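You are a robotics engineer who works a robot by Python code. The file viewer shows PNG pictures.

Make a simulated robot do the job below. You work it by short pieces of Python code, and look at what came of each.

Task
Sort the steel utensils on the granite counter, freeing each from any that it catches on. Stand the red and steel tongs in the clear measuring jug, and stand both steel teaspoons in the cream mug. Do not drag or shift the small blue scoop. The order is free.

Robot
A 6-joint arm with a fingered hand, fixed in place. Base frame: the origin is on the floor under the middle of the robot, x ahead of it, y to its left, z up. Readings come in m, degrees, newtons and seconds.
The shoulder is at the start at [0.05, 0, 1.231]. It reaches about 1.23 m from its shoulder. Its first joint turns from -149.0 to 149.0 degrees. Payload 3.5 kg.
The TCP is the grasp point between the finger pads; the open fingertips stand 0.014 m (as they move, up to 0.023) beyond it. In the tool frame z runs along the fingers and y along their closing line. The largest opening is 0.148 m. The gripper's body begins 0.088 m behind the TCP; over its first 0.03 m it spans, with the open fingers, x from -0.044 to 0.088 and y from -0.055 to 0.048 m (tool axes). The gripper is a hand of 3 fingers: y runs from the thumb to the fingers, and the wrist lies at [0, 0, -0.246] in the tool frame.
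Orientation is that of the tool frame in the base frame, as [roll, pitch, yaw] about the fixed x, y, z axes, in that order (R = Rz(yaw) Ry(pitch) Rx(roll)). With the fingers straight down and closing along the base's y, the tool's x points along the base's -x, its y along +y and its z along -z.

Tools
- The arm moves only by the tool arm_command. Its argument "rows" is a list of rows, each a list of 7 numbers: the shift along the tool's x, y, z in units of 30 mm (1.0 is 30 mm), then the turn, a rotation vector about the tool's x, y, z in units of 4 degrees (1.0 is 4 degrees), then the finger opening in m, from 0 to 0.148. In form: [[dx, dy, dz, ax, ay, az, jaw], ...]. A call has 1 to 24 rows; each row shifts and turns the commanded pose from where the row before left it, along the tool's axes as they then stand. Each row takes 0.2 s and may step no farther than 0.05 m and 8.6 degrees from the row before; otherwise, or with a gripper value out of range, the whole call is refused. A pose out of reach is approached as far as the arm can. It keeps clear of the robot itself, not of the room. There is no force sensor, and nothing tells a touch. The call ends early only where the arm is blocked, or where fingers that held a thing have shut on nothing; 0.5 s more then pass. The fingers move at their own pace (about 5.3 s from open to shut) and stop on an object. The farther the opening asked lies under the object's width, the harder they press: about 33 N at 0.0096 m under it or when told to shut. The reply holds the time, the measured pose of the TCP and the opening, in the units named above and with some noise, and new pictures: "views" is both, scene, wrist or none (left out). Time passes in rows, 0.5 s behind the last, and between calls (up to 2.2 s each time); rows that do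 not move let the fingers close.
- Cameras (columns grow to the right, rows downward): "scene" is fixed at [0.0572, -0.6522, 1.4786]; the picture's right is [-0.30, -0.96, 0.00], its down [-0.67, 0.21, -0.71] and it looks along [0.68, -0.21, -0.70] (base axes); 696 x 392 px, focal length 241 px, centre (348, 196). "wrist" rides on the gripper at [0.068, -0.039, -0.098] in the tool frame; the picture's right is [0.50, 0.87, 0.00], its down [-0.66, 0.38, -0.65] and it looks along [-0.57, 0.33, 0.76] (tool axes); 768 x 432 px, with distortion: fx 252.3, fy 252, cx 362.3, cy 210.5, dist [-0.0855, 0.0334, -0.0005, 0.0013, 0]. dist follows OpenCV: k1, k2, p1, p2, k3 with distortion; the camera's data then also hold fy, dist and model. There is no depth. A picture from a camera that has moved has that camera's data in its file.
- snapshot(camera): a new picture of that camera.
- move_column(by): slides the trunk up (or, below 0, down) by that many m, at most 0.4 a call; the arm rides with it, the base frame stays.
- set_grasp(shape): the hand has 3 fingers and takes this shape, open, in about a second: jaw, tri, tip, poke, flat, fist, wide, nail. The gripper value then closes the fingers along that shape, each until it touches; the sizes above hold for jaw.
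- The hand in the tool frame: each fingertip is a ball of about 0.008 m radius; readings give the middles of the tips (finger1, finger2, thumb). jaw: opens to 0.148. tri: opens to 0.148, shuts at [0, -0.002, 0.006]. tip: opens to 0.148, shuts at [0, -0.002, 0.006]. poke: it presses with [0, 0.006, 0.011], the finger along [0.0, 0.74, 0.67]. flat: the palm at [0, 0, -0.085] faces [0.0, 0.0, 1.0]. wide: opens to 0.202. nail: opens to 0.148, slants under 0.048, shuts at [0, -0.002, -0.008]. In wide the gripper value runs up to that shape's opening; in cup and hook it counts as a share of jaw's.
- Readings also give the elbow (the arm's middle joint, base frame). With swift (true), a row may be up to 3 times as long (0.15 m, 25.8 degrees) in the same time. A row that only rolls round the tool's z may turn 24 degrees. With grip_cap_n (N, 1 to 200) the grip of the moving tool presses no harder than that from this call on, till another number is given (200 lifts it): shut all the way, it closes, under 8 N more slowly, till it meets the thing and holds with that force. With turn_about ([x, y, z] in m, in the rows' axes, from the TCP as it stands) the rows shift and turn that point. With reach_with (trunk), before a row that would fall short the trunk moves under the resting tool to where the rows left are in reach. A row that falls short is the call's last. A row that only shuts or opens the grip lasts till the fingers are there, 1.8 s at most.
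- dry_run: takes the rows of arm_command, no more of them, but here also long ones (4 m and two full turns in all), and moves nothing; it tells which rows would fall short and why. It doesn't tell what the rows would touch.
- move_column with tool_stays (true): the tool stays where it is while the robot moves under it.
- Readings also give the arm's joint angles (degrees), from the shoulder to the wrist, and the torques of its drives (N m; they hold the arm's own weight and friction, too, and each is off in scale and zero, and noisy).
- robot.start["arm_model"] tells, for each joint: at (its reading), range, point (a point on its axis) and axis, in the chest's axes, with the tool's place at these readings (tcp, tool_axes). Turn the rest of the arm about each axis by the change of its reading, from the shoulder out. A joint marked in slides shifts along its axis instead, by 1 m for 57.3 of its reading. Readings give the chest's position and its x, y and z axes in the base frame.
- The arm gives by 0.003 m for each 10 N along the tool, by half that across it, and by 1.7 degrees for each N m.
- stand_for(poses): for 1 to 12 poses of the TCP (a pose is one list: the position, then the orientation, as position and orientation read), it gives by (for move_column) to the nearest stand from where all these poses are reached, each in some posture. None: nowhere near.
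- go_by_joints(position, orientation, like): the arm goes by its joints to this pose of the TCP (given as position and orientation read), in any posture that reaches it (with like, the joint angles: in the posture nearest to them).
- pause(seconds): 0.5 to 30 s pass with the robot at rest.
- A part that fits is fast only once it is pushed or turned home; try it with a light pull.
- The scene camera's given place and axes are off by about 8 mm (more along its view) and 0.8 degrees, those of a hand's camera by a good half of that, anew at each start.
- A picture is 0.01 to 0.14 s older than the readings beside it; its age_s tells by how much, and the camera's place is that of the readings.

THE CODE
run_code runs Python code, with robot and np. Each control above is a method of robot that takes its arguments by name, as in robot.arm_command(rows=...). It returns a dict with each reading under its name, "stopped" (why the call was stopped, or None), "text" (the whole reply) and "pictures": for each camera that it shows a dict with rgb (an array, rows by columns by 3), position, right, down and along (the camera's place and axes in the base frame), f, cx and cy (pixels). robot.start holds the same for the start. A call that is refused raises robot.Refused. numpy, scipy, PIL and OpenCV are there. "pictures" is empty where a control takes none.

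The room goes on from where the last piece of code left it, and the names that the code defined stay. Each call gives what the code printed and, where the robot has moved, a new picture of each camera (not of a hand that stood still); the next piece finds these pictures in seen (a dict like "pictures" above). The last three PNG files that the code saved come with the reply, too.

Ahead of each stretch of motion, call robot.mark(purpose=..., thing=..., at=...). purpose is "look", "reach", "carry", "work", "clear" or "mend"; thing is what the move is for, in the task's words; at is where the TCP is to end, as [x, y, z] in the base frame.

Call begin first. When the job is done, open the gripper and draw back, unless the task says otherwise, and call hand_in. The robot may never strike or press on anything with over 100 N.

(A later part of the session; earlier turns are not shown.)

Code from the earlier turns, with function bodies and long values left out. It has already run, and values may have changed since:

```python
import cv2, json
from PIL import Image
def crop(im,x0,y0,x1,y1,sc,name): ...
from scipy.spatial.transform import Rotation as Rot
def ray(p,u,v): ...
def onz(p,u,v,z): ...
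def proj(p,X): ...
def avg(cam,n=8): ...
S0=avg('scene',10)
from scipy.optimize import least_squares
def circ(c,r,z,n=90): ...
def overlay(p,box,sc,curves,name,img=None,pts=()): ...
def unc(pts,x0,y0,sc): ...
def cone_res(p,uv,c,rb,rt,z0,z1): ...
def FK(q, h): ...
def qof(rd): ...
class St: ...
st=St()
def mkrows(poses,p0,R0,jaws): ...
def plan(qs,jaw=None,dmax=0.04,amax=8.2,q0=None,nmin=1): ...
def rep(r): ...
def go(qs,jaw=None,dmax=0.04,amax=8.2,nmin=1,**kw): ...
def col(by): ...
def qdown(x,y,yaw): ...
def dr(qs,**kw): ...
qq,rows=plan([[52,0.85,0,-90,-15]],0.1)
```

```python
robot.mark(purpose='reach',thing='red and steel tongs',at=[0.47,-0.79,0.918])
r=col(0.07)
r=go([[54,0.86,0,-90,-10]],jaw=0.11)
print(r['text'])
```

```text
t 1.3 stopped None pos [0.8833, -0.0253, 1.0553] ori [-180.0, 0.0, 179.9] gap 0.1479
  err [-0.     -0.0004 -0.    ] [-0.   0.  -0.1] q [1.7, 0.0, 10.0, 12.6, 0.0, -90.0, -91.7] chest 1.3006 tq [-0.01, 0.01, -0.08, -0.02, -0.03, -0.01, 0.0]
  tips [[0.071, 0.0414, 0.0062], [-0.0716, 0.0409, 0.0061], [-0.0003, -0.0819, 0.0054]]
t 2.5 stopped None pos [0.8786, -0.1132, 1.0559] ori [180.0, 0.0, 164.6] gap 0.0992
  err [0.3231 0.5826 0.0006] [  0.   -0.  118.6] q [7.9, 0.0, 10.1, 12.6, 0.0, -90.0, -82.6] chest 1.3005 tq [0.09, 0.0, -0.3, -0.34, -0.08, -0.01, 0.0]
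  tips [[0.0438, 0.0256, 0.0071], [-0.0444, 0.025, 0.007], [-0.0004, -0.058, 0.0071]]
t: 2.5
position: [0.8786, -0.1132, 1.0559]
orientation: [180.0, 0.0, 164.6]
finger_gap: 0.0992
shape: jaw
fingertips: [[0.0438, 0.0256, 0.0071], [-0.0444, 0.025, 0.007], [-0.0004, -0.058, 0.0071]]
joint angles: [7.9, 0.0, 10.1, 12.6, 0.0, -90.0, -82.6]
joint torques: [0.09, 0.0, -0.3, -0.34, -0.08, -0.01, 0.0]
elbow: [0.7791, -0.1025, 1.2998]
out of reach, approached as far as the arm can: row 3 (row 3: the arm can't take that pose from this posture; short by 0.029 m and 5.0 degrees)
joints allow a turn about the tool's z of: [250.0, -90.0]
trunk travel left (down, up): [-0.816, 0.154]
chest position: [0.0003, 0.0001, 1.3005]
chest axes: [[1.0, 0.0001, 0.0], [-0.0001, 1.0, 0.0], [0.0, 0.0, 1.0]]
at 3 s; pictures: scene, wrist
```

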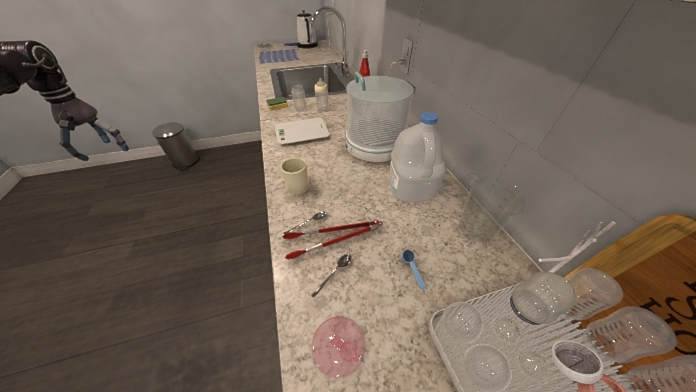

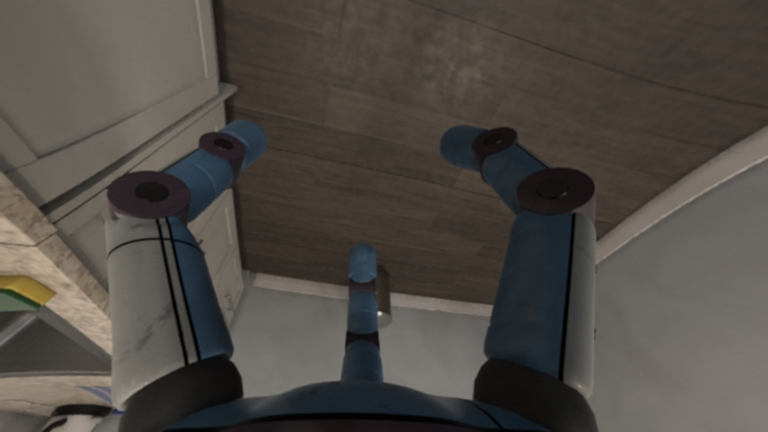

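```python
import re
st.q=qof(r); st.jaw=0.11
def short(rows):
    t=robot.dry_run(rows=rows)['text']
    return t.split('\n')[0][:20] if t.startswith('every') else re.sub(r"the arm can't take that pose from this posture; ",'',t.split('\n')[0])[:90]
for dz in (-0.006,-0.004,-0.003,-0.002,-0.0015,-0.001,0,0.001,0.0015,0.002,0.003,0.004,0.006):
    print(dz,short([[0,0,dz/0.03,0,0,0,0.11]]))
qq,rows=plan([[54,0.86,0,-90,-10]],0.11)
for dz in (-0.0015,-0.001,-0.0005,0,0,0.0005,0.001,0.0015):
    rr=[list(x) for x in rows]; rr[0][2]+=dz/0.03
    print(dz,len(rr),short(rr))
print(short([[0,0,0,0,0,0,0.11]]*3+rows))
print(np.round(rows[:3],4))
print(robot.dry_run(rows=rows))
```

```text
-0.006 would fall short: row 1 (row 1: short by 0.005 m and 0.0 degrees; another posture of the a
-0.004 every row is in reac
-0.003 every row is in reac
-0.002 every row is in reac
-0.0015 every row is in reac
-0.001 every row is in reac
0 every row is in reac
0.001 every row is in reac
0.0015 every row is in reac
0.002 would fall short: row 1 (row 1: short by 0.003 m and 0.0 degrees; no clear posture reaches
0.003 would fall short: row 1 (row 1: short by 0.004 m and 0.0 degrees; no clear posture reaches
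0.004 would fall short: row 1 (row 1: short by 0.005 m and 0.0 degrees; no clear posture reaches
0.006 would fall short: row 1 (row 1: short by 0.007 m and 0.0 degrees; no clear posture reaches
-0.0015 18 would fall short: row 5, 14 (row 5: short by 0.03 m and 5.0 degrees; no clear posture reac
-0.001 18 would fall short: row 4, 16 (row 4: short by 0.01 m and 2.0 degrees; no clear posture reac
-0.0005 18 would fall short: row 3 (row 3: short by 0.01 m and 2.0 degrees; no clear posture reaches 
0 18 would fall short: row 3 (row 3: short by 0.019 m and 3.0 degrees; no clear posture reaches
0 18 would fall short: row 3 (row 3: short by 0.019 m and 3.0 degrees; no clear posture reaches
0.0005 18 would fall short: row 3 (row 3: short by 0.028 m and 5.0 degrees; no clear posture reaches
0.001 18 would fall short: row 3 (row 3: short by 0.037 m and 7.0 degrees; no clear posture reaches
0.0015 18 would fall short: row 2, 5, 14 (row 2: short by 0.028 m and 5.0 degrees; no clear posture 
would fall short: row 5, 16, 20 (row 5: short by 0.03 m and 5.0 degrees; no clear posture 
[[-0.1786 -1.2517  0.      0.      0.      1.6706  0.11  ]
 [-0.2673 -1.2358  0.      0.      0.      1.668   0.11  ]
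 [-0.3545 -1.2137  0.      0.      0.      1.6653  0.11  ]]
{'stopped': None, 'text': "would fall short: row 3 (row 3: the arm can't take that pose from this posture; short by 0.019 m and 3.0 degrees; no clear posture reaches the last pose from here; with reach_with the robot looks for a place from which the rows are in reach)\nfingertips at the last pose, as now bent (base frame): [[0.608, -0.678, 1.044], [0.543, -0.746, 1.044], [0.513, -0.652, 1.044]]", 'would fall short': "row 3 (row 3: the arm can't take that pose from this posture; short by 0.019 m and 3.0 degrees; no clear posture reaches the last pose from here; with reach_with the robot looks for a place from which the rows are in reach)", 'fingertips at the last pose, as now bent (base frame)': [[0.608, -0.678, 1.044], [0.543, -0.746, 1.044], [0.513, -0.652, 1.044]], 'pictures': {}}
at 3 s; pictures: scene, wrist
```

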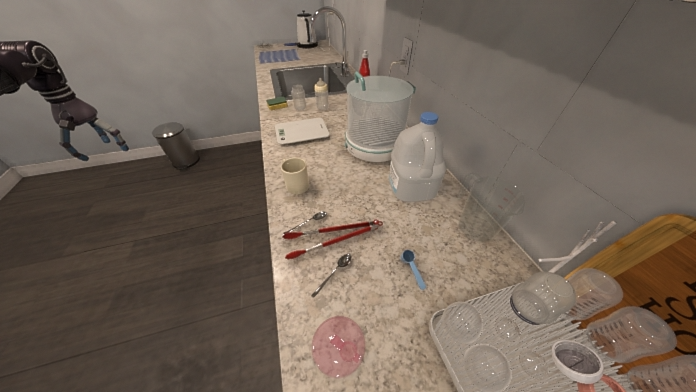

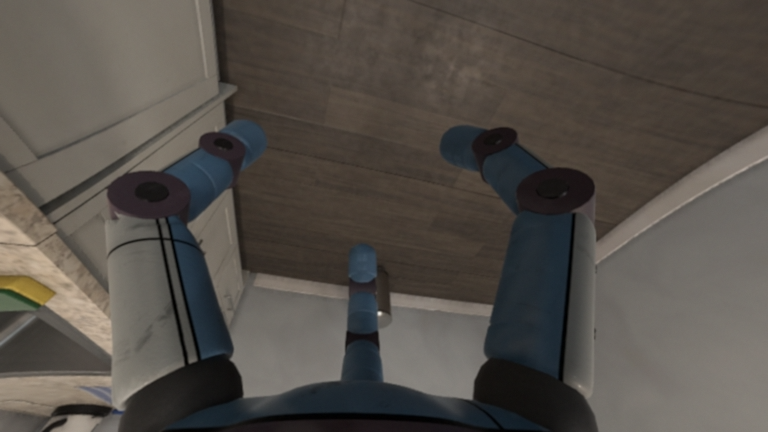

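```python
def gj(q):
    q=np.array(q,float); p,R=FK(q,st.h); e=(q[1]-0.4401)*57.296
    j=st.last['joint angles']; d=(e-j[2]-j[3])/2; a,b=j[2]+d,j[3]+d
    if b>15.8: a+=b-15.8; b=15.8
    import warnings
    with warnings.catch_warnings():
        warnings.simplefilter('ignore'); ori=R.as_euler('xyz',degrees=True).tolist()
    r=robot.go_by_joints(position=p.tolist(),orientation=ori,like=[float(x) for x in (q[0],0,a,b,q[2],q[3],q[4])])
    st.q=q; rep(r); return r
r=gj([55,0.86,0,-90,-10]); print(r['text'])
W1=avg('wrist',4); S1=avg('scene',4)
crop(W1['rgb'],0,0,768,432,2,'a.png')
```

```text
t 6.0 stopped None pos [0.5443, -0.7051, 1.0546] ori [-180.0, -0.2, 45.3] gap 0.1074
  err [ 0.001  -0.0006 -0.0007] [ 0.14 -0.14  0.3 ] q [55.0, 0.0, 11.0, 13.1, 0.2, -90.1, -10.3] chest 1.3005 tq [0.54, 0.01, 0.42, 0.35, -0.06, 0.04, 0.06]
  tips [[0.0542, 0.031, 0.0064], [-0.0538, 0.0312, 0.0061], [0.0003, -0.0635, 0.0061]]
t: 6.0
position: [0.5443, -0.7051, 1.0546]
orientation: [-180.0, -0.2, 45.3]
finger_gap: 0.1074
shape: jaw
fingertips: [[0.0542, 0.031, 0.0064], [-0.0538, 0.0312, 0.0061], [0.0003, -0.0635, 0.0061]]
joint angles: [55.0, 0.0, 11.0, 13.1, 0.2, -90.1, -10.3]
joint torques: [0.54, 0.01, 0.42, 0.35, -0.06, 0.04, 0.06]
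elbow: [0.4832, -0.6234, 1.3015]
trunk travel left (down, up): [-0.816, 0.154]
chest position: [0.0003, 0.0, 1.3005]
chest axes: [[1.0, 0.0, 0.0], [0.0, 1.0, 0.0], [0.0, 0.0, 1.0]]
at 6 s; pictures: scene, wrist, a.png
```

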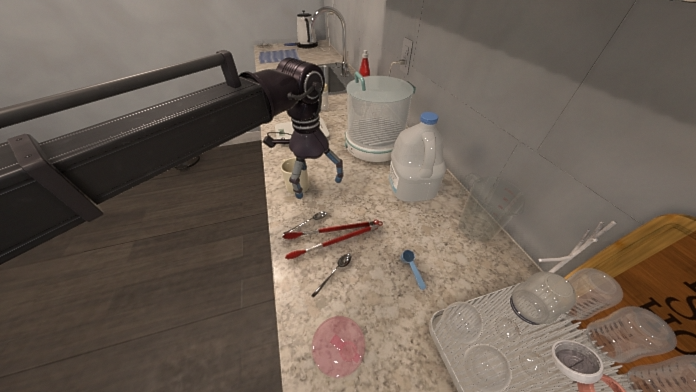

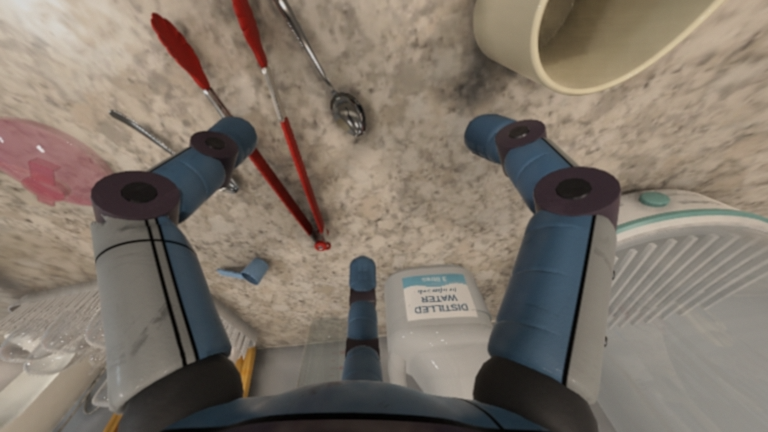

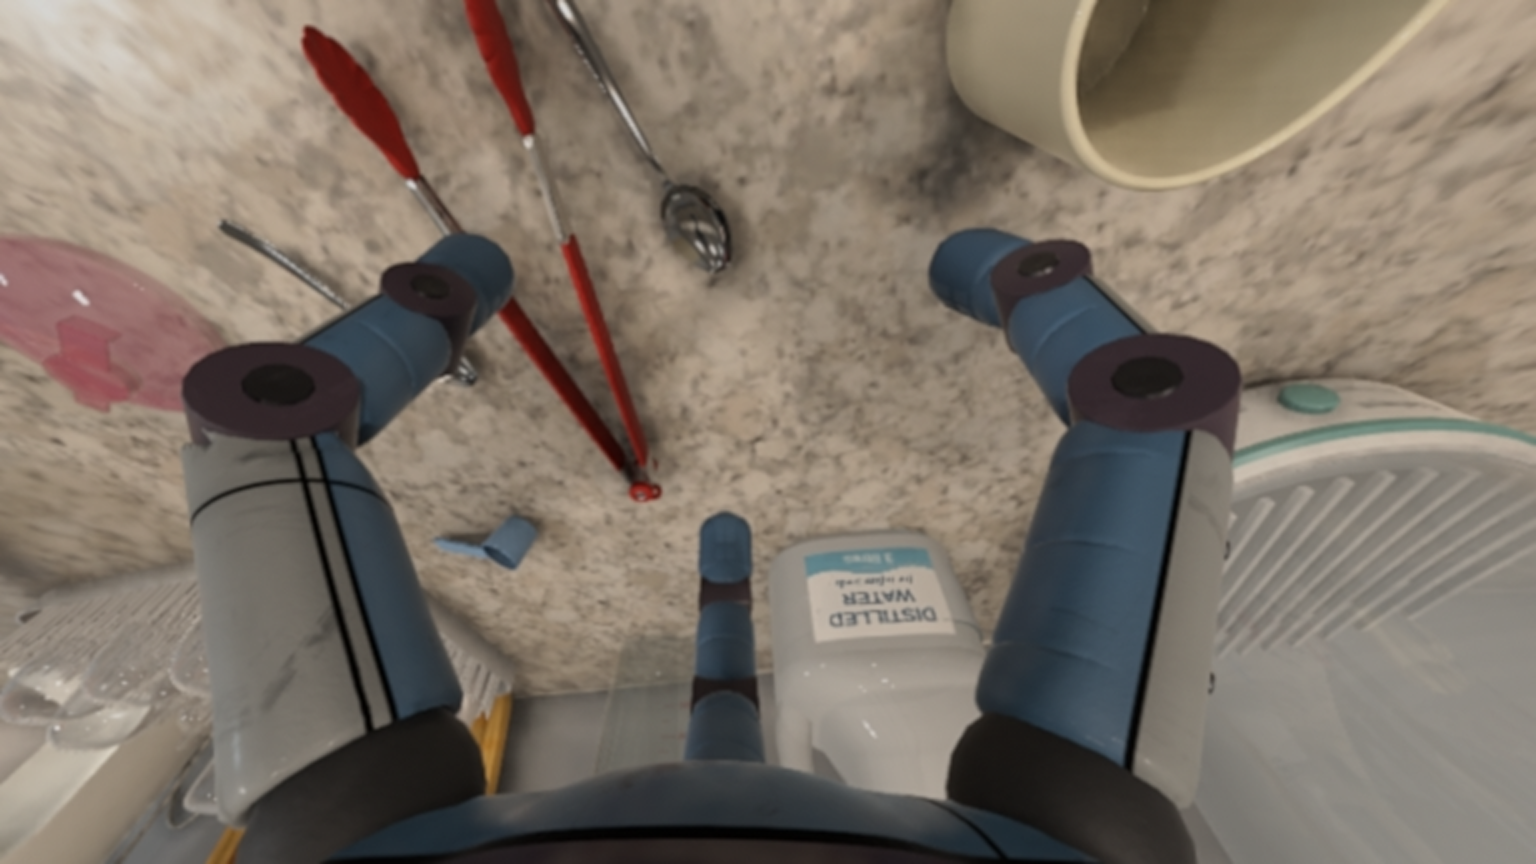

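```python
def ortho(p,z,xr,yr,res=0.001):
    # picture: right = -y, up = +x
    xs=np.arange(xr[1],xr[0],-res); ys=np.arange(yr[1],yr[0],-res)
    Y,X=np.meshgrid(ys,xs); P=np.stack([X.ravel(),Y.ravel(),np.full(X.size,z)],1)
    uv=fproj(p,P).reshape(*X.shape,2).astype(np.float32)
    return cv2.remap(p['rgb'],uv[...,0],uv[...,1],cv2.INTER_CUBIC)
def fproj(p,X):
    X=np.atleast_2d(X)-p['position']; zc=X@p['along']
    x=X@p['right']/zc; y=X@p['down']/zc
    if 'dist' in p:
        k1,k2,p1,p2,k3=p['dist']; r2=x*x+y*y; s=1+k1*r2+k2*r2*r2
        x,y=x*s+2*p1*x*y+p2*(r2+2*x*x), y*s+p1*(r2+2*y*y)+2*p2*x*y
    uv=np.stack([p['f']*x+p['cx'],p.get('fy',p['f'])*y+p['cy']],1); uv[zc<=0.01]=-1e4
    return np.clip(uv,-1e4,1e4)
def tri(obs):
    A=np.zeros((3,3)); b=np.zeros(3); rs=[ray(p,*uv) for p,uv in obs]
    for o,d in rs:
        Mx=np.eye(3)-np.outer(d,d); A+=Mx; b+=Mx@o
    X=np.linalg.solve(A,b); return X.round(4),[round(float(np.linalg.norm(np.cross(X-o,d))),4) for o,d in rs]
a=ortho(S0,0.9,(0.25,0.8),(-1.1,-0.53),0.0008); b=ortho(W1,0.9,(0.25,0.8),(-1.1,-0.53),0.0008)
Image.fromarray(np.hstack([a,b])).save('a.png')
print('tipB',tri([(S0,(285,257)),(W1,(153,13))]))
print('s2 end',tri([(S0,(312,296)),(W1,(110.5,112.5))]))
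print('s1 tip',tri([(S0,(326.5,212.5)),(W1,(360,136))]))
print('hinge top',tri([(S0,(375.5,221.3)),(W1,(320.5,246))]))
print('grip A',tri([(S0,(318.5,230.5)),(W1,(284.5,119.5))]))
```

```text
tipB (array([ 0.4186, -0.5951,  0.9354]), [0.0005, 0.0005])
s2 end (array([ 0.3075, -0.6419,  0.9177]), [0.0001, 0.0001])
s1 tip (array([ 0.5363, -0.7289,  0.9306]), [0.0046, 0.0046])
hinge top (array([ 0.451 , -0.8536,  0.942 ]), [0.0044, 0.0044])
grip A (array([ 0.4754, -0.6926,  0.9347]), [0.0028, 0.0028])
at 6 s; pictures: a.png
```

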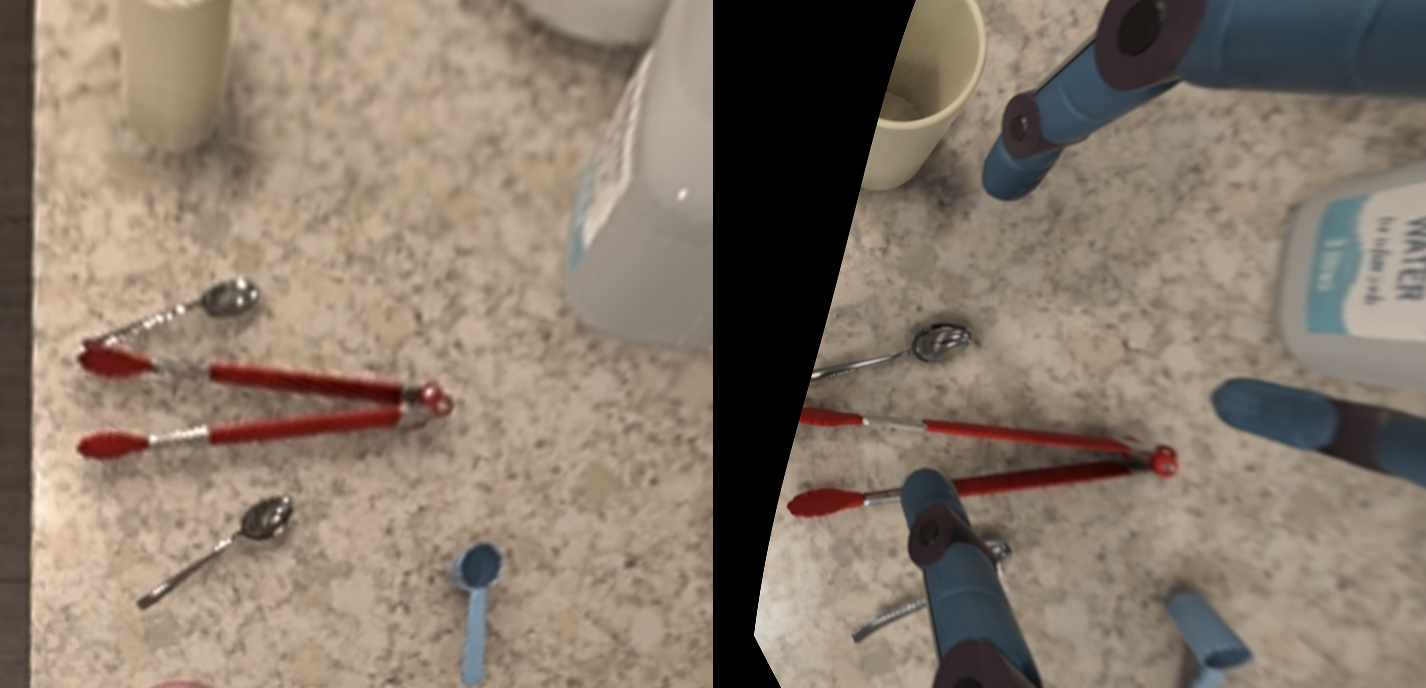

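```python
robot.mark(purpose='reach',thing='red and steel tongs',at=[0.46,-0.785,0.934])
r=gj(qdown(0.460,-0.785,-90))
W2=avg('wrist',6); S2=avg('scene',6); r2=r
crop(W2['rgb'],0,0,768,432,2,'a.png')
```

```text
t 9.5 stopped None pos [0.4581, -0.7862, 1.0543] ori [-179.9, -0.2, -89.9] gap 0.1074
  err [-0.0019 -0.0012 -0.001 ] [-0.2 -0.1  0.1] q [62.4, 0.0, 11.8, 13.7, 0.0, -89.9, 117.4] chest 1.3005 tq [0.38, 0.0, 0.36, 0.15, -0.05, 0.12, 0.05]
  tips [[0.0542, 0.031, 0.0064], [-0.0538, 0.0312, 0.0061], [0.0003, -0.0635, 0.0061]]
at 10 s; pictures: scene, wrist, a.png
```

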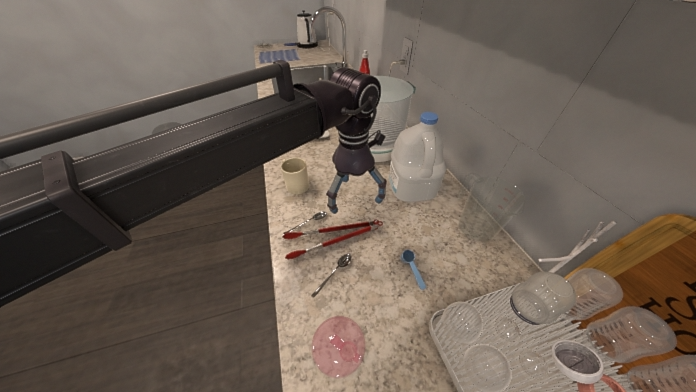

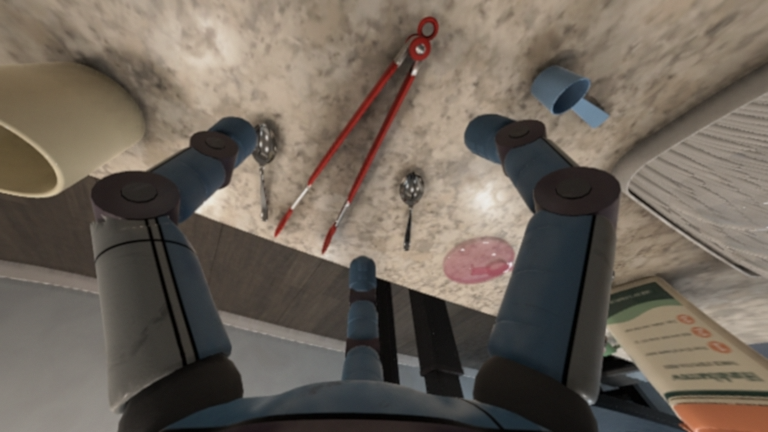

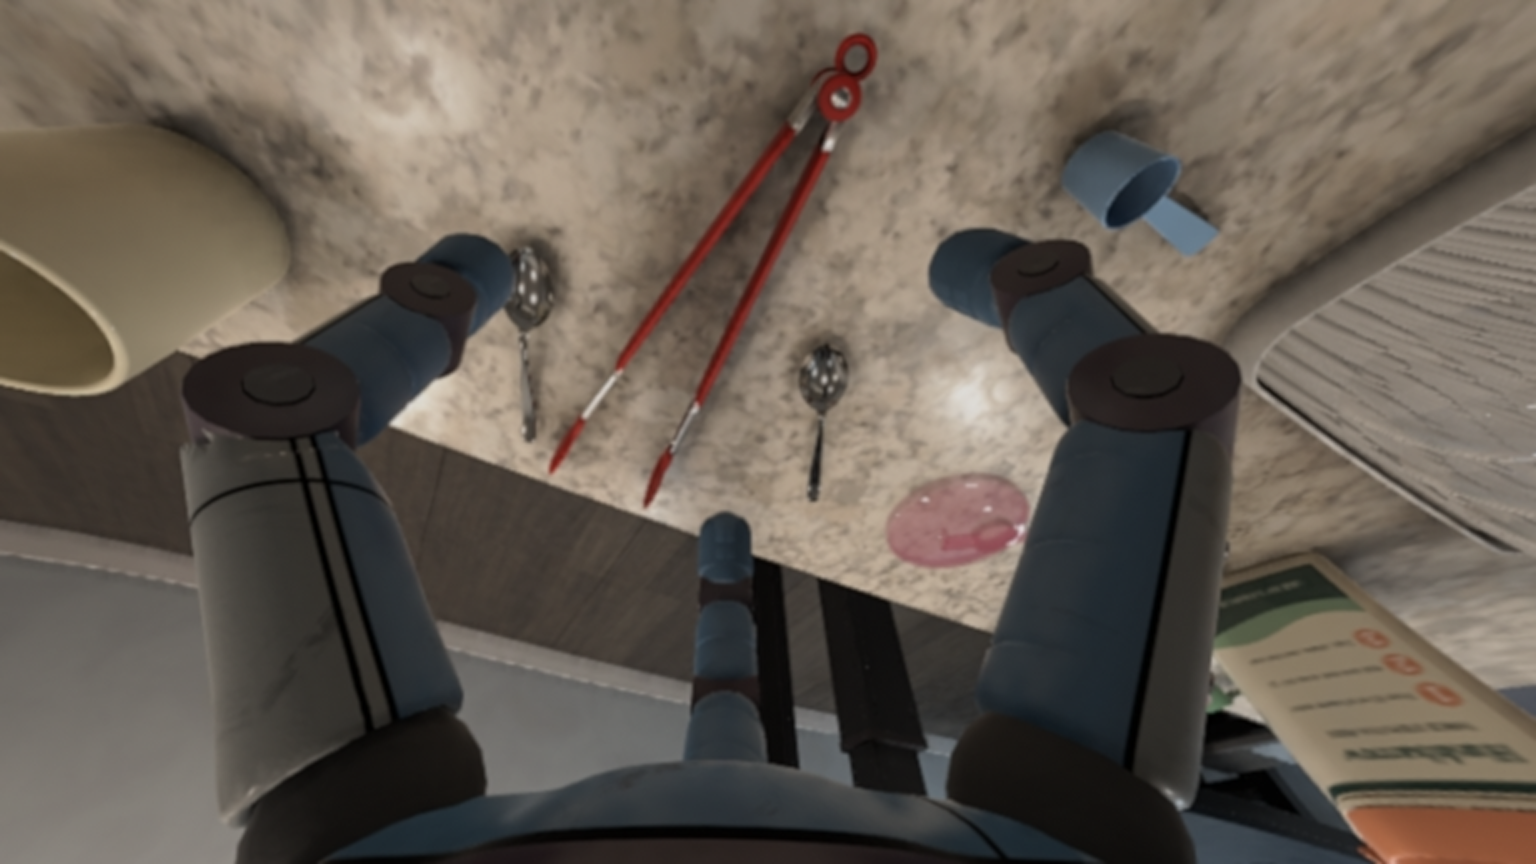

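```python
def corr(p,x):
    # x: 6 numbers in the camera's axes (shift m, turn rad)
    Rc=np.stack([p['right'],p['down'],p['along']],1); U,_,Vt=np.linalg.svd(Rc); Rc=U@Vt
    q=dict(p); q['position']=p['position']+Rc@x[:3]; R2=Rc@Rot.from_rotvec(x[3:6]).as_matrix()
    q['right'],q['down'],q['along']=R2.T; return q
CAL=np.r_[np.zeros(12),0.917]
def C(p,cal=None):
    cal=CAL if cal is None else cal
    return corr(p,cal[6:12] if 'dist' in p else cal[:6])
def rays(p,uv):
    uv=np.atleast_2d(np.array(uv,float))
    if 'dist' in p:
        K=np.array([[p['f'],0,p['cx']],[0,p['fy'],p['cy']],[0,0,1]])
        xy=cv2.undistortPointsIter(uv[:,None],K,np.array(p['dist']),None,None,(3,50,1e-9))[:,0]
    else: xy=(uv-[p['cx'],p['cy']])/p['f']
    d=xy[:,:1]*p['right']+xy[:,1:]*p['down']+p['along']; return d/np.linalg.norm(d,axis=1,keepdims=True)
def onzs(p,uv,z):
    d=rays(p,uv); return p['position']+d*((z-p['position'][2])/d[:,2])[:,None]
def match(pa,pb,xr=(0.2,0.85),yr=(-1.15,-0.56),res=0.001,hw=22,sr=14,thr=0.6,step=18,sig=1.3):
    z=CAL[12]; A,B=C(pa),C(pb)
    def hp(p):
        o=ortho(p,z,xr,yr,res).astype(np.float32); gg=np.log(o.mean(2)+10)
        ob=cv2.GaussianBlur(o,(0,0),2); rr=ob[...,0]/(ob[...,2]+1); rg=ob[...,0]/(ob[...,1]+1)
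        ok=(rr>1.12)&(rr<1.65)&(rg>1.07)&(rg<1.28)&(ob.mean(2)>55)
        return cv2.GaussianBlur(gg,(0,0),sig)-cv2.GaussianBlur(gg,(0,0),6),ok
    (a,ma),(b,mb)=hp(A),hp(B); out=[]
    for i in range(hw+sr,a.shape[0]-hw-sr,step):
        for j in range(hw+sr,a.shape[1]-hw-sr,step):
            if ma[i-hw:i+hw+1,j-hw:j+hw+1].mean()<0.99 or mb[i-hw:i+hw+1,j-hw:j+hw+1].mean()<0.99: continue
            m=cv2.matchTemplate(b[i-hw-sr:i+hw+sr+1,j-hw-sr:j+hw+sr+1],a[i-hw:i+hw+1,j-hw:j+hw+1],cv2.TM_CCOEFF_NORMED)
            k,l=np.unravel_index(m.argmax(),m.shape)
            if m[k,l]<thr or k in(0,2*sr) or l in(0,2*sr): continue
            dk=0.5*(m[k-1,l]-m[k+1,l])/(m[k-1,l]-2*m[k,l]+m[k+1,l]); dl=0.5*(m[k,l-1]-m[k,l+1])/(m[k,l-1]-2*m[k,l]+m[k,l+1])
            Pa=[xr[1]-i*res,yr[1]-j*res,z]; Pb=[xr[1]-(i+k+dk-sr)*res,yr[1]-(j+l+dl-sr)*res,z]
            out.append(np.r_[fproj(A,Pa)[0],fproj(B,Pb)[0]])
    return (pa,pb,np.array(out))
def ba(ms,extra=None):
    def res(c):
        o=[c[:3]/0.007,c[3:6]/0.012,c[6:9]/0.004,c[9:12]/0.007]
        for pa,pb,m in ms:
            if len(m)==0: continue
            o.append(((onzs(C(pa,c),m[:,:2],c[12])-onzs(C(pb,c),m[:,2:],c[12]))[:,:2]/0.001).ravel())
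        if extra: o.append(extra(c))
        return np.concatenate(o)
    f=least_squares(res,CAL,loss='soft_l1',x_scale=0.005)
    cov=np.linalg.inv(f.jac.T@f.jac)
    print('n',[len(m[2]) for m in ms],'med res mm',np.median(np.abs(f.fun[12:])).round(2)); print(f.x.round(4)); print(np.sqrt(np.diag(cov)).round(4))
    return f.x
for it in range(2):
    MS=[match(S0,W1),match(S0,W2),match(W1,W2)]; CAL=ba(MS)
Image.fromarray(np.hstack([ortho(C(p),CAL[12],(0.28,0.62),(-0.92,-0.55),0.0007) for p in (S0,W1,W2)])).save('a.png')
```

```text
n [84, 47, 25] med res mm 0.22
[ 0.0045  0.0025  0.0058 -0.0122 -0.0117 -0.0087  0.0024  0.0011 -0.0012
  0.0028 -0.0074  0.0018  0.9098]
[0.0035 0.0034 0.0089 0.002  0.0054 0.0053 0.0013 0.0031 0.003  0.0008
 0.0047 0.0054 0.0061]
n [253, 58, 36] med res mm 0.14
[ 5.500e-03  7.000e-04  1.590e-02 -1.260e-02 -1.450e-02 -7.700e-03
  1.300e-03  2.900e-03 -1.000e-04  2.500e-03 -7.300e-03  2.200e-03
  9.148e-01]
[0.0035 0.0038 0.0145 0.0009 0.0052 0.0052 0.0017 0.0038 0.0035 0.0005
 0.0048 0.0055 0.0084]
at 10 s; pictures: a.png
```

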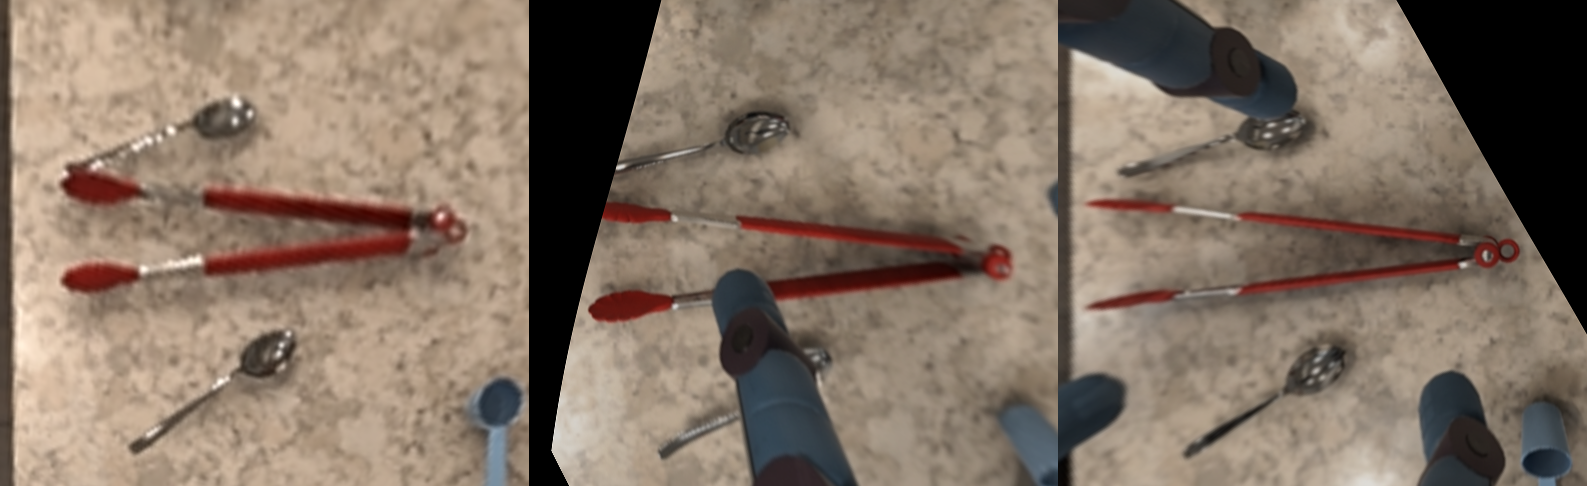

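```python
def o2uv(p,i,j,z,xr,yr,res): return fproj(p,[xr[1]-i*res,yr[1]-j*res,z])[0]
def T3(pts):
    obs=[]
    for p,off,q in zip((S0,W1,W2),(0,529,1058),pts):
        if q: obs.append((C(p),o2uv(C(p),q[1],q[0]-off,CAL[12],(0.28,0.62),(-0.92,-0.55),0.0007)))
    return tri(obs)
for n,pts in dict(tipB=[(62,280),(589,309),(1087,307)],tipA=[(62,184),None,(1087,203)],gripA0=[(205,198),(738,222),(1237,216)],gripB0=[(205,265),None,(1240,289)],gripA1=[(411,221),None,(1459,240)],gripB1=[(409,241),None,(1459,264)],pin=[(444,217),(997,263),(1487,255)],ring=[(456,231),None,(1508,250)],s1end=[(67,168),None,(1119,172)],s1neck=[(195,123),(725,141),(1238,137)],s1tip=[(257,112),(790,127),(1309,124)],s2end=[(132,449),(660,455),(1186,454)],s2neck=[(243,370),None,(1289,390)],s2tip=[(294,334),None,(1343,349)]).items():
    print(n,T3(pts))
def tipsW(r):
    R=Rot.from_euler('xyz',r['orientation'],degrees=True); return np.array(r['position'])+R.apply(r['fingertips'])
def ball(p,c,r=0.008):
    d=c-p['position']; d/=np.linalg.norm(d); a=np.cross(d,[0.3,0.1,1]); a/=np.linalg.norm(a); b=np.cross(d,a)
    t=np.linspace(0,2*np.pi,40)[:,None]; return c+r*(a*np.cos(t)+b*np.sin(t))
overlay(C(W2),(150,60,600,330),3,[ball(C(W2),c) for c in tipsW(r2)],'a.png')
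overlay(C(S2),(300,140,410,230),9,[ball(C(S2),c) for c in tipsW(r2)],'b.png')
overlay(C(S0),(30,120,140,210),9,[ball(C(S0),c) for c in tipsW(robot.start)],'c.png')
```

```text
tipB (array([ 0.4134, -0.5946,  0.9329]), [0.0014, 0.0019, 0.0022])
tipA (array([ 0.4783, -0.5947,  0.9339]), [0.0017, 0.0017])
gripA0 (array([ 0.4705, -0.6911,  0.9323]), [0.0023, 0.0012, 0.0024])
gripB0 (array([ 0.4232, -0.6917,  0.933 ]), [0.001, 0.001])
gripA1 (array([ 0.4546, -0.8325,  0.9298]), [0.0004, 0.0004])
gripB1 (array([ 0.4396, -0.8316,  0.9312]), [0.0006, 0.0006])
pin (array([ 0.4486, -0.8509,  0.9412]), [0.0003, 0.0011, 0.0012])
ring (array([ 0.4481, -0.864 ,  0.929 ]), [0.0002, 0.0002])
s1end (array([ 0.4994, -0.5973,  0.9188]), [0.0002, 0.0002])
s1neck (array([ 0.5231, -0.6851,  0.927 ]), [0.0009, 0.0008, 0.0005])
s1tip (array([ 0.5325, -0.7293,  0.9237]), [0.0012, 0.0004, 0.0012])
s2end (array([ 0.3045, -0.642 ,  0.9175]), [0.0005, 0.0005, 0.0])
s2neck (array([ 0.3545, -0.7188,  0.9269]), [0.0, 0.0])
s2tip (array([ 0.3806, -0.7539,  0.9247]), [0.0002, 0.0002])
at 10 s; pictures: a.png, b.png, c.png
```

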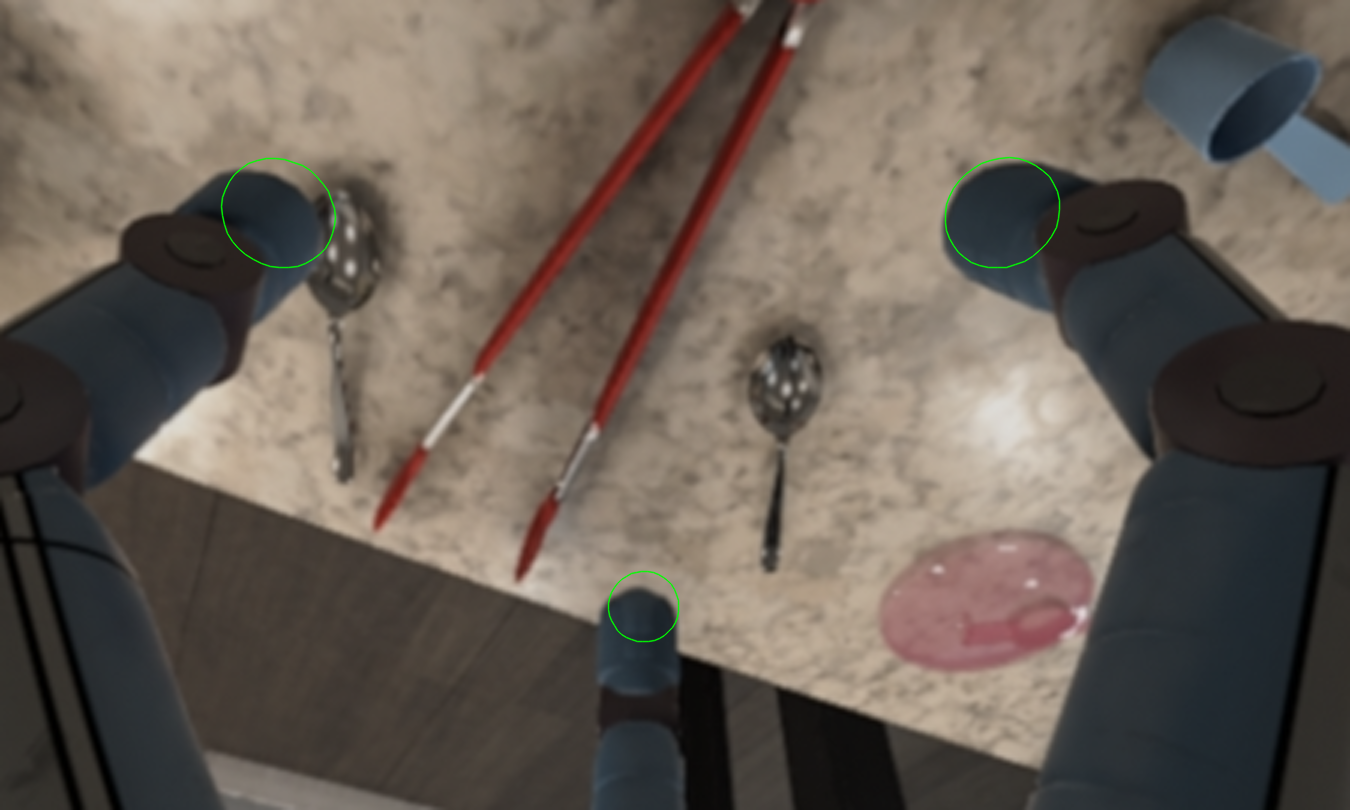

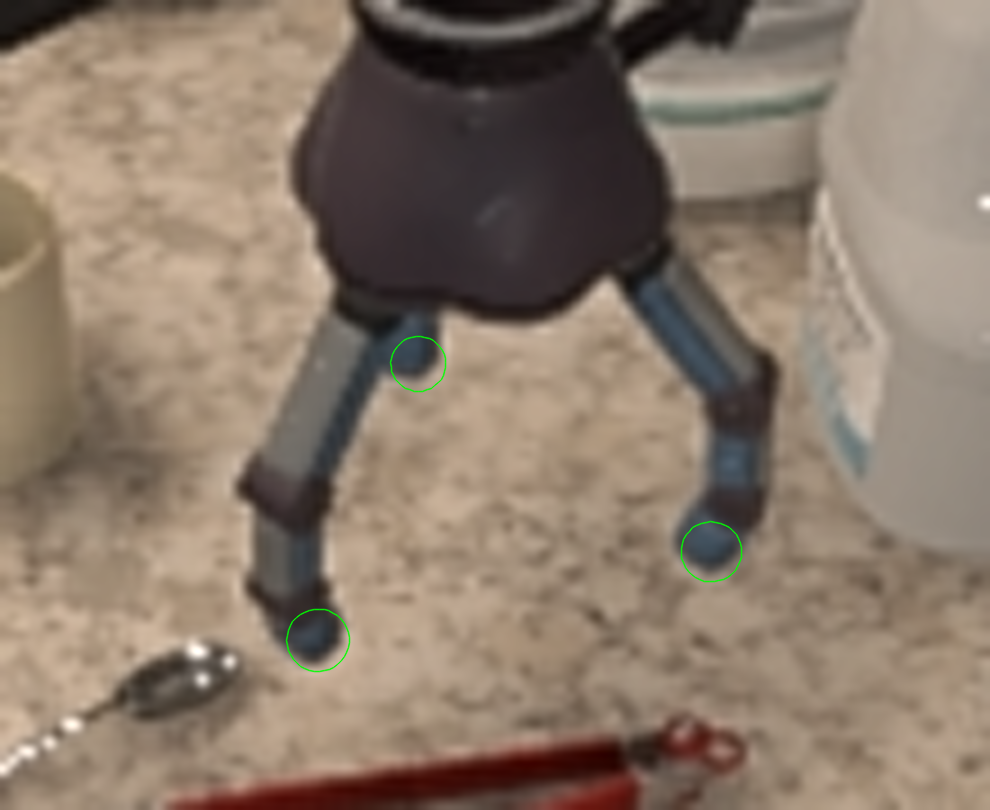

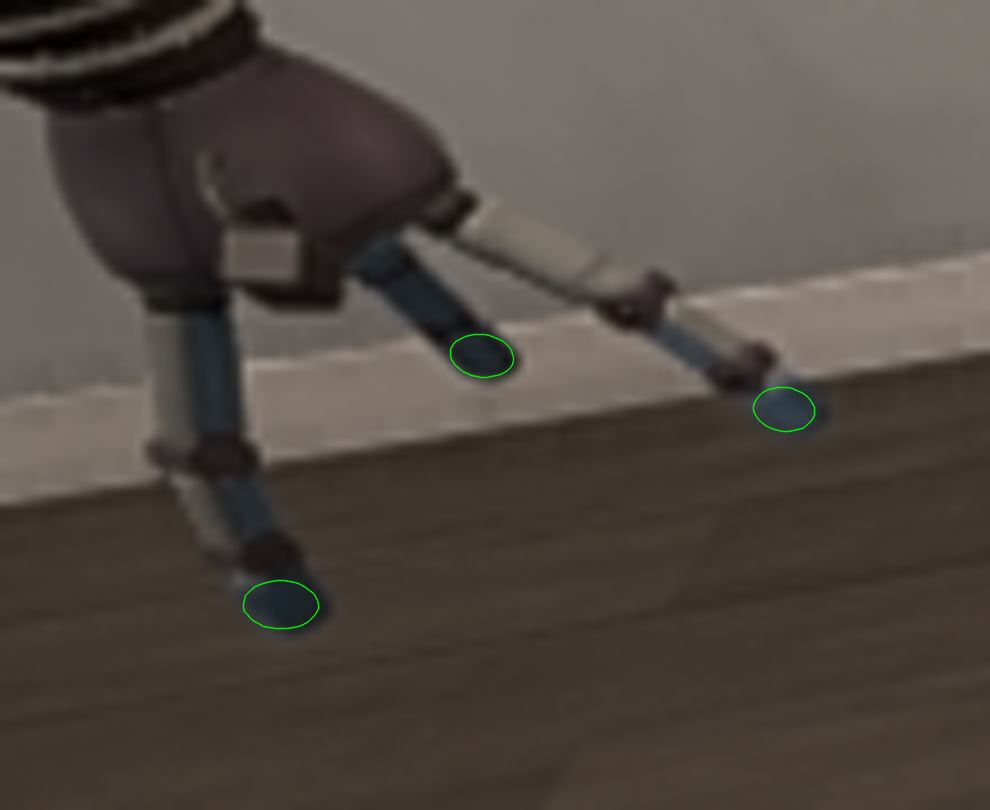

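```python
TIPOBS=[(W2,tipsW(r2),unc([(1000,218),(638,623),(264,226)],150,60,3),3.0),(S2,tipsW(r2),unc([(708,543),(312,632),(411,350)],300,140,9),0.8),(S0,tipsW(robot.start),unc([(290,609),(486,358),(793,411)],30,120,9),1.0)]
def extra(c): return np.concatenate([((fproj(C(p,c),X)-uv)/s).ravel() for p,X,uv,s in TIPOBS])
CAL=ba(MS,extra)
def sync(r=None):
    r=st.last if r is None else r
    st.q=qof(r)
qg=qdown(0.441,-0.803,-83.3)
qq,rows=plan([qg],0.085,dmax=0.012); print(len(rows),robot.dry_run(rows=rows)['text']); print(robot.dry_run(rows=[[0,0,0,0,0,0,0.1]])['text']); print(tipsW(r2).round(4))
if short(rows).startswith('every'):
    robot.mark(purpose='reach',thing='red and steel tongs',at=[0.441,-0.803,0.936])
    go([qg],0.085,dmax=0.012)
    W3=avg('wrist',6)
    r4=col(-0.075)
    W4=avg('wrist',6); S4=avg('scene',6)
```

```text
n [253, 58, 36] med res mm 0.15
[ 4.800e-03  2.900e-03  1.080e-02 -1.270e-02 -1.220e-02 -4.900e-03
  2.400e-03  8.000e-04  4.000e-04  2.600e-03 -9.700e-03  4.900e-03
  9.101e-01]
[0.0013 0.0011 0.0027 0.0009 0.0023 0.002  0.0006 0.0008 0.0009 0.0005
 0.0019 0.0022 0.0015]
3 every row is in reach
fingertips at the last pose, as now bent (base frame): [[0.416, -0.86, 1.049], [0.404, -0.753, 1.049], [0.504, -0.796, 1.049]]
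every row is in reach
fingertips at the last pose, as now bent (base frame): [[0.429, -0.839, 1.049], [0.429, -0.731, 1.049], [0.523, -0.785, 1.049]]
[[ 0.4272 -0.8405  1.048 ]
 [ 0.4268 -0.7325  1.048 ]
 [ 0.5216 -0.7864  1.0483]]
t 10.7 stopped None pos [0.4401, -0.8028, 1.0545] ori [-179.9, -0.1, -83.3] gap 0.0849
  err [-0.0009  0.0002 -0.0008] [-0.09 -0.11  0.  ] q [64.1, 0.0, 12.0, 13.9, 0.1, -89.9, 109.2] chest 1.3005 tq [0.6, 0.0, -0.34, -0.37, -0.03, 0.04, -0.03]
  tips [[0.0432, 0.0252, 0.0061], [-0.0426, 0.0258, 0.0061], [0.0008, -0.0504, 0.0055]]
t 12.1 stopped None pos [0.4398, -0.8033, 0.98] ori [-179.9, -0.1, -83.3] gap 0.085
  err [-0.0012 -0.0003 -0.0003] [-0.09 -0.11  0.  ] q [64.1, 0.0, 12.0, 13.9, 0.0, -89.9, 109.2] chest 1.2254 tq [0.09, -0.01, -0.02, -0.41, 0.03, 0.03, -0.02]
  tips [[0.0432, 0.0252, 0.0061], [-0.0426, 0.0258, 0.0061], [0.0002, -0.0491, 0.0055]]
at 12 s; pictures: scene, wrist
```

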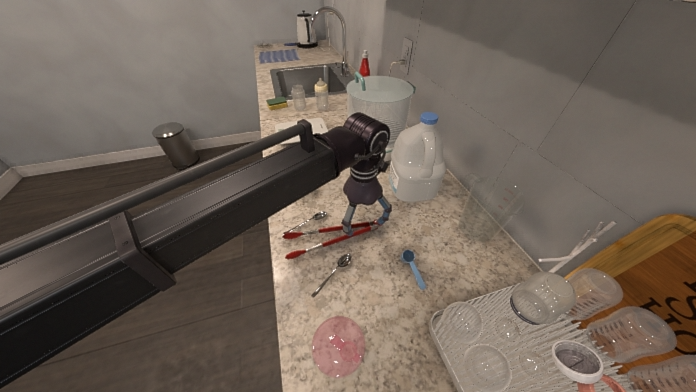

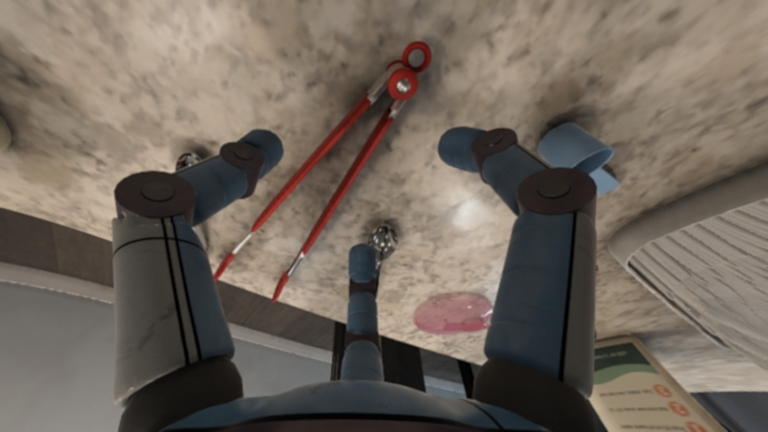

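```python
for it in range(2):
    MS=[match(S0,W1,step=25),match(S0,W2),match(W1,W2),match(W3,W4),match(W1,W4),match(W1,W3)]; CAL=ba(MS,extra)
np.set_printoptions(suppress=True)
print(CAL.round(4))
c2=ba([match(W3,W4,step=10)],lambda c:extra(c)[:6])
for n,obs in dict(pin=[(W2,(420,48.5)),(W4,(403,85)),(W1,(320.5,246))],gB1=[(W2,(413.5,75)),(W4,(390,115))],gA1=[(W2,(395.5,63)),(W4,(368,101))],gA0=[(W2,(310,184)),(W4,(254,230))],gB0=[(W2,(348.5,201)),(W4,(303,252))]).items():
    print(n,tri([(C(p),uv) for p,uv in obs]),onz(C(W4),*obs[1][1],CAL[12]+0.017).round(4))
T=tipsW(r4); T[:,2]=CAL[12]+0.015
overlay(C(W4),(170,20,600,330),3,[ball(C(W4),c) for c in T],'a.png')
print(tri([(C(S2),unc([(745,400)],300,140,9)[0]),(C(W2),(577,200))]),r2['position'])
```

```text
n [127, 57, 33, 43, 15, 48] med res mm 0.23
[ 4.600e-03  2.700e-03  9.900e-03 -1.310e-02 -1.180e-02 -4.700e-03
  2.500e-03  8.000e-04  4.000e-04  2.700e-03 -9.900e-03  5.100e-03
  9.097e-01]
[0.0011 0.001  0.0014 0.001  0.0018 0.0016 0.0004 0.0007 0.0008 0.0005
 0.0015 0.0016 0.0012]
n [129, 57, 33, 43, 15, 48] med res mm 0.23
[ 4.600e-03  2.700e-03  9.900e-03 -1.320e-02 -1.180e-02 -4.700e-03
  2.500e-03  8.000e-04  4.000e-04  2.700e-03 -9.900e-03  5.100e-03
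  9.097e-01]
[0.0011 0.001  0.0014 0.001  0.0018 0.0016 0.0004 0.0007 0.0008 0.0005
 0.0015 0.0016 0.0012]
[ 0.0046  0.0027  0.0099 -0.0132 -0.0118 -0.0047  0.0025  0.0008  0.0004
  0.0027 -0.0099  0.0051  0.9097]
n [131] med res mm 0.29
[ 0.     -0.     -0.     -0.     -0.     -0.      0.005  -0.001   0.0018
 -0.0114 -0.0251 -0.0023  0.9084]
[0.007  0.007  0.007  0.012  0.012  0.012  0.0011 0.0011 0.0017 0.0017
 0.0058 0.0065 0.0017]
pin (array([ 0.4472, -0.8512,  0.9381]), [0.001, 0.0009, 0.0005]) [ 0.4442 -0.849   0.9267]
gB1 (array([ 0.4415, -0.8345,  0.939 ]), [0.0013, 0.0013]) [ 0.4391 -0.8315  0.9267]
gA1 (array([ 0.4593, -0.8358,  0.9507]), [0.0, 0.0]) [ 0.4548 -0.8302  0.9267]
gA0 (array([ 0.4705, -0.693 ,  0.932 ]), [0.0003, 0.0003]) [ 0.4703 -0.6868  0.9267]
gB0 (array([ 0.4241, -0.6929,  0.9322]), [0.0005, 0.0005]) [ 0.4224 -0.6864  0.9267]
(array([ 0.4241, -0.8464,  1.1009]), [0.0012, 0.0012]) [0.4581, -0.7862, 1.0543]
at 12 s; pictures: a.png
```

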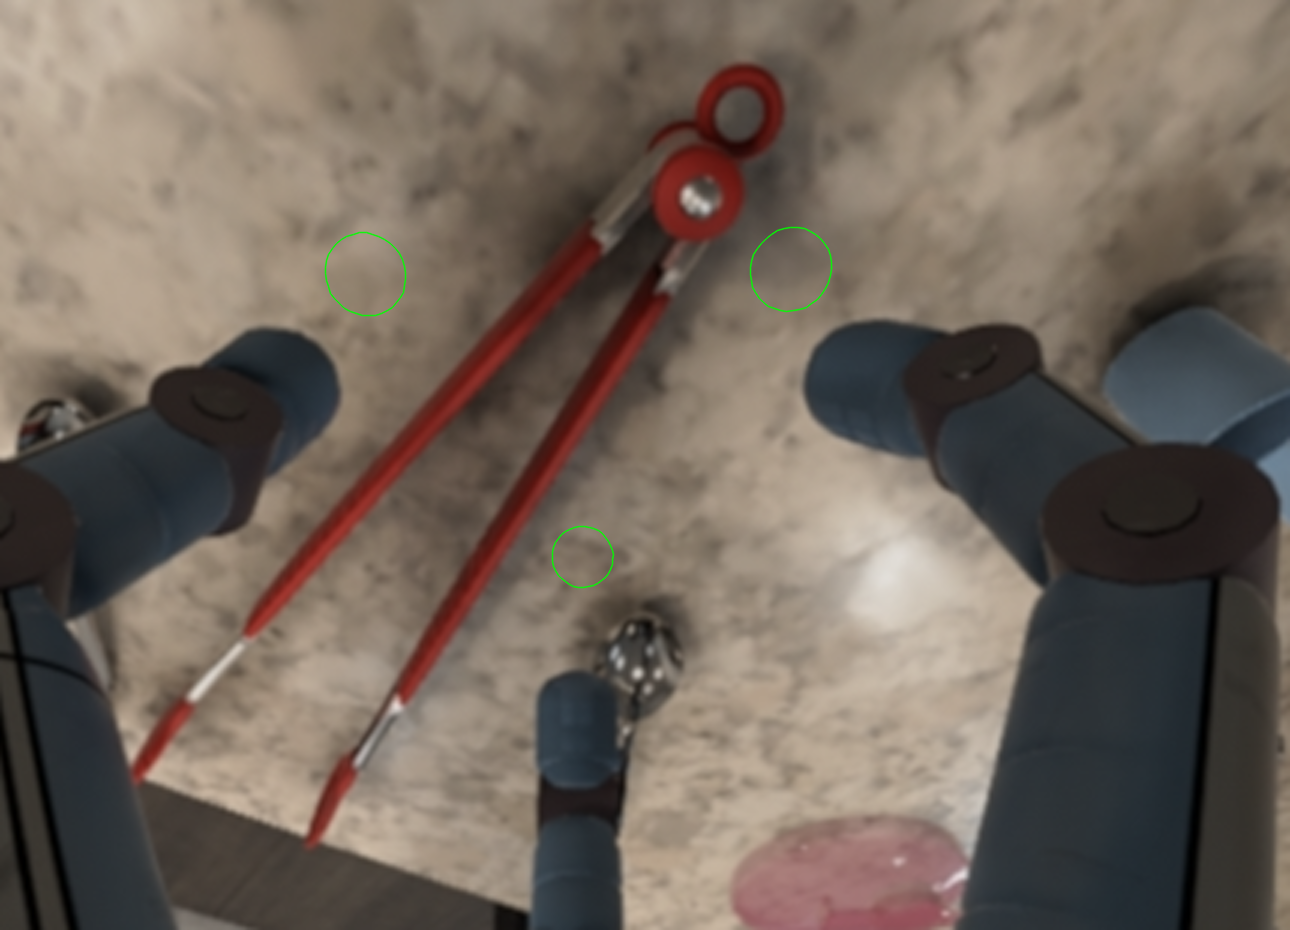

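```python
robot.mark(purpose='reach',thing='red and steel tongs',at=[0.441,-0.803,0.930])
r=col(-0.050)
def grip(j,n=1,**kw):
    r=robot.arm_command(rows=[[0,0,0,0,0,0,float(j)]]*n,**kw); st.jaw=j; rep(r); return r
r5=grip(0.0,2,grip_cap_n=22); print(r5['text'])
W5=avg('wrist',4); S5=avg('scene',4)
crop(W5['rgb'],170,20,600,350,3,'a.png'); crop(S5['rgb'],270,170,430,300,7,'b.png')
```

```text
t 13.2 stopped None pos [0.4401, -0.8028, 0.9307] ori [-179.9, -0.1, -83.3] gap 0.085
  err [-0.0009  0.0002  0.0004] [-0.09 -0.11  0.  ] q [64.1, 0.0, 12.0, 13.9, 0.0, -89.9, 109.2] chest 1.1757 tq [0.19, 0.02, 0.16, 0.08, 0.02, 0.03, 0.0]
  tips [[0.0432, 0.0252, 0.0061], [-0.0426, 0.0258, 0.0061], [0.0002, -0.0491, 0.0055]]
t 16.7 stopped None pos [0.4403, -0.8028, 0.9307] ori [-179.9, -0.1, -83.5] gap 0.0255
  err [-0.0007  0.0002  0.0004] [-0.09 -0.11 -0.2 ] q [64.1, 0.0, 12.0, 13.9, 0.0, -89.9, 109.3] chest 1.1757 tq [0.24, 0.02, -0.07, -0.22, -0.02, 0.0, -0.05]
  tips [[0.0039, 0.0062, 0.0012], [-0.0074, 0.0039, 0.0007], [0.0004, -0.0193, 0.0038]]
t: 16.7
position: [0.4403, -0.8028, 0.9307]
orientation: [-179.9, -0.1, -83.5]
finger_gap: 0.0255
shape: jaw
fingertips: [[0.0039, 0.0062, 0.0012], [-0.0074, 0.0039, 0.0007], [0.0004, -0.0193, 0.0038]]
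joint angles: [64.1, 0.0, 12.0, 13.9, 0.0, -89.9, 109.3]
joint torques: [0.24, 0.02, -0.07, -0.22, -0.02, 0.0, -0.05]
elbow: [0.3942, -0.7147, 1.1746]
joints allow a turn about the tool's z of: [60.0, -280.0]
trunk travel left (down, up): [-0.691, 0.279]
chest position: [0.0001, -0.0008, 1.1757]
chest axes: [[1.0, 0.0001, 0.0], [-0.0001, 1.0, 0.0001], [0.0, -0.0001, 1.0]]
at 17 s; pictures: scene, wrist, a.png, b.png
```

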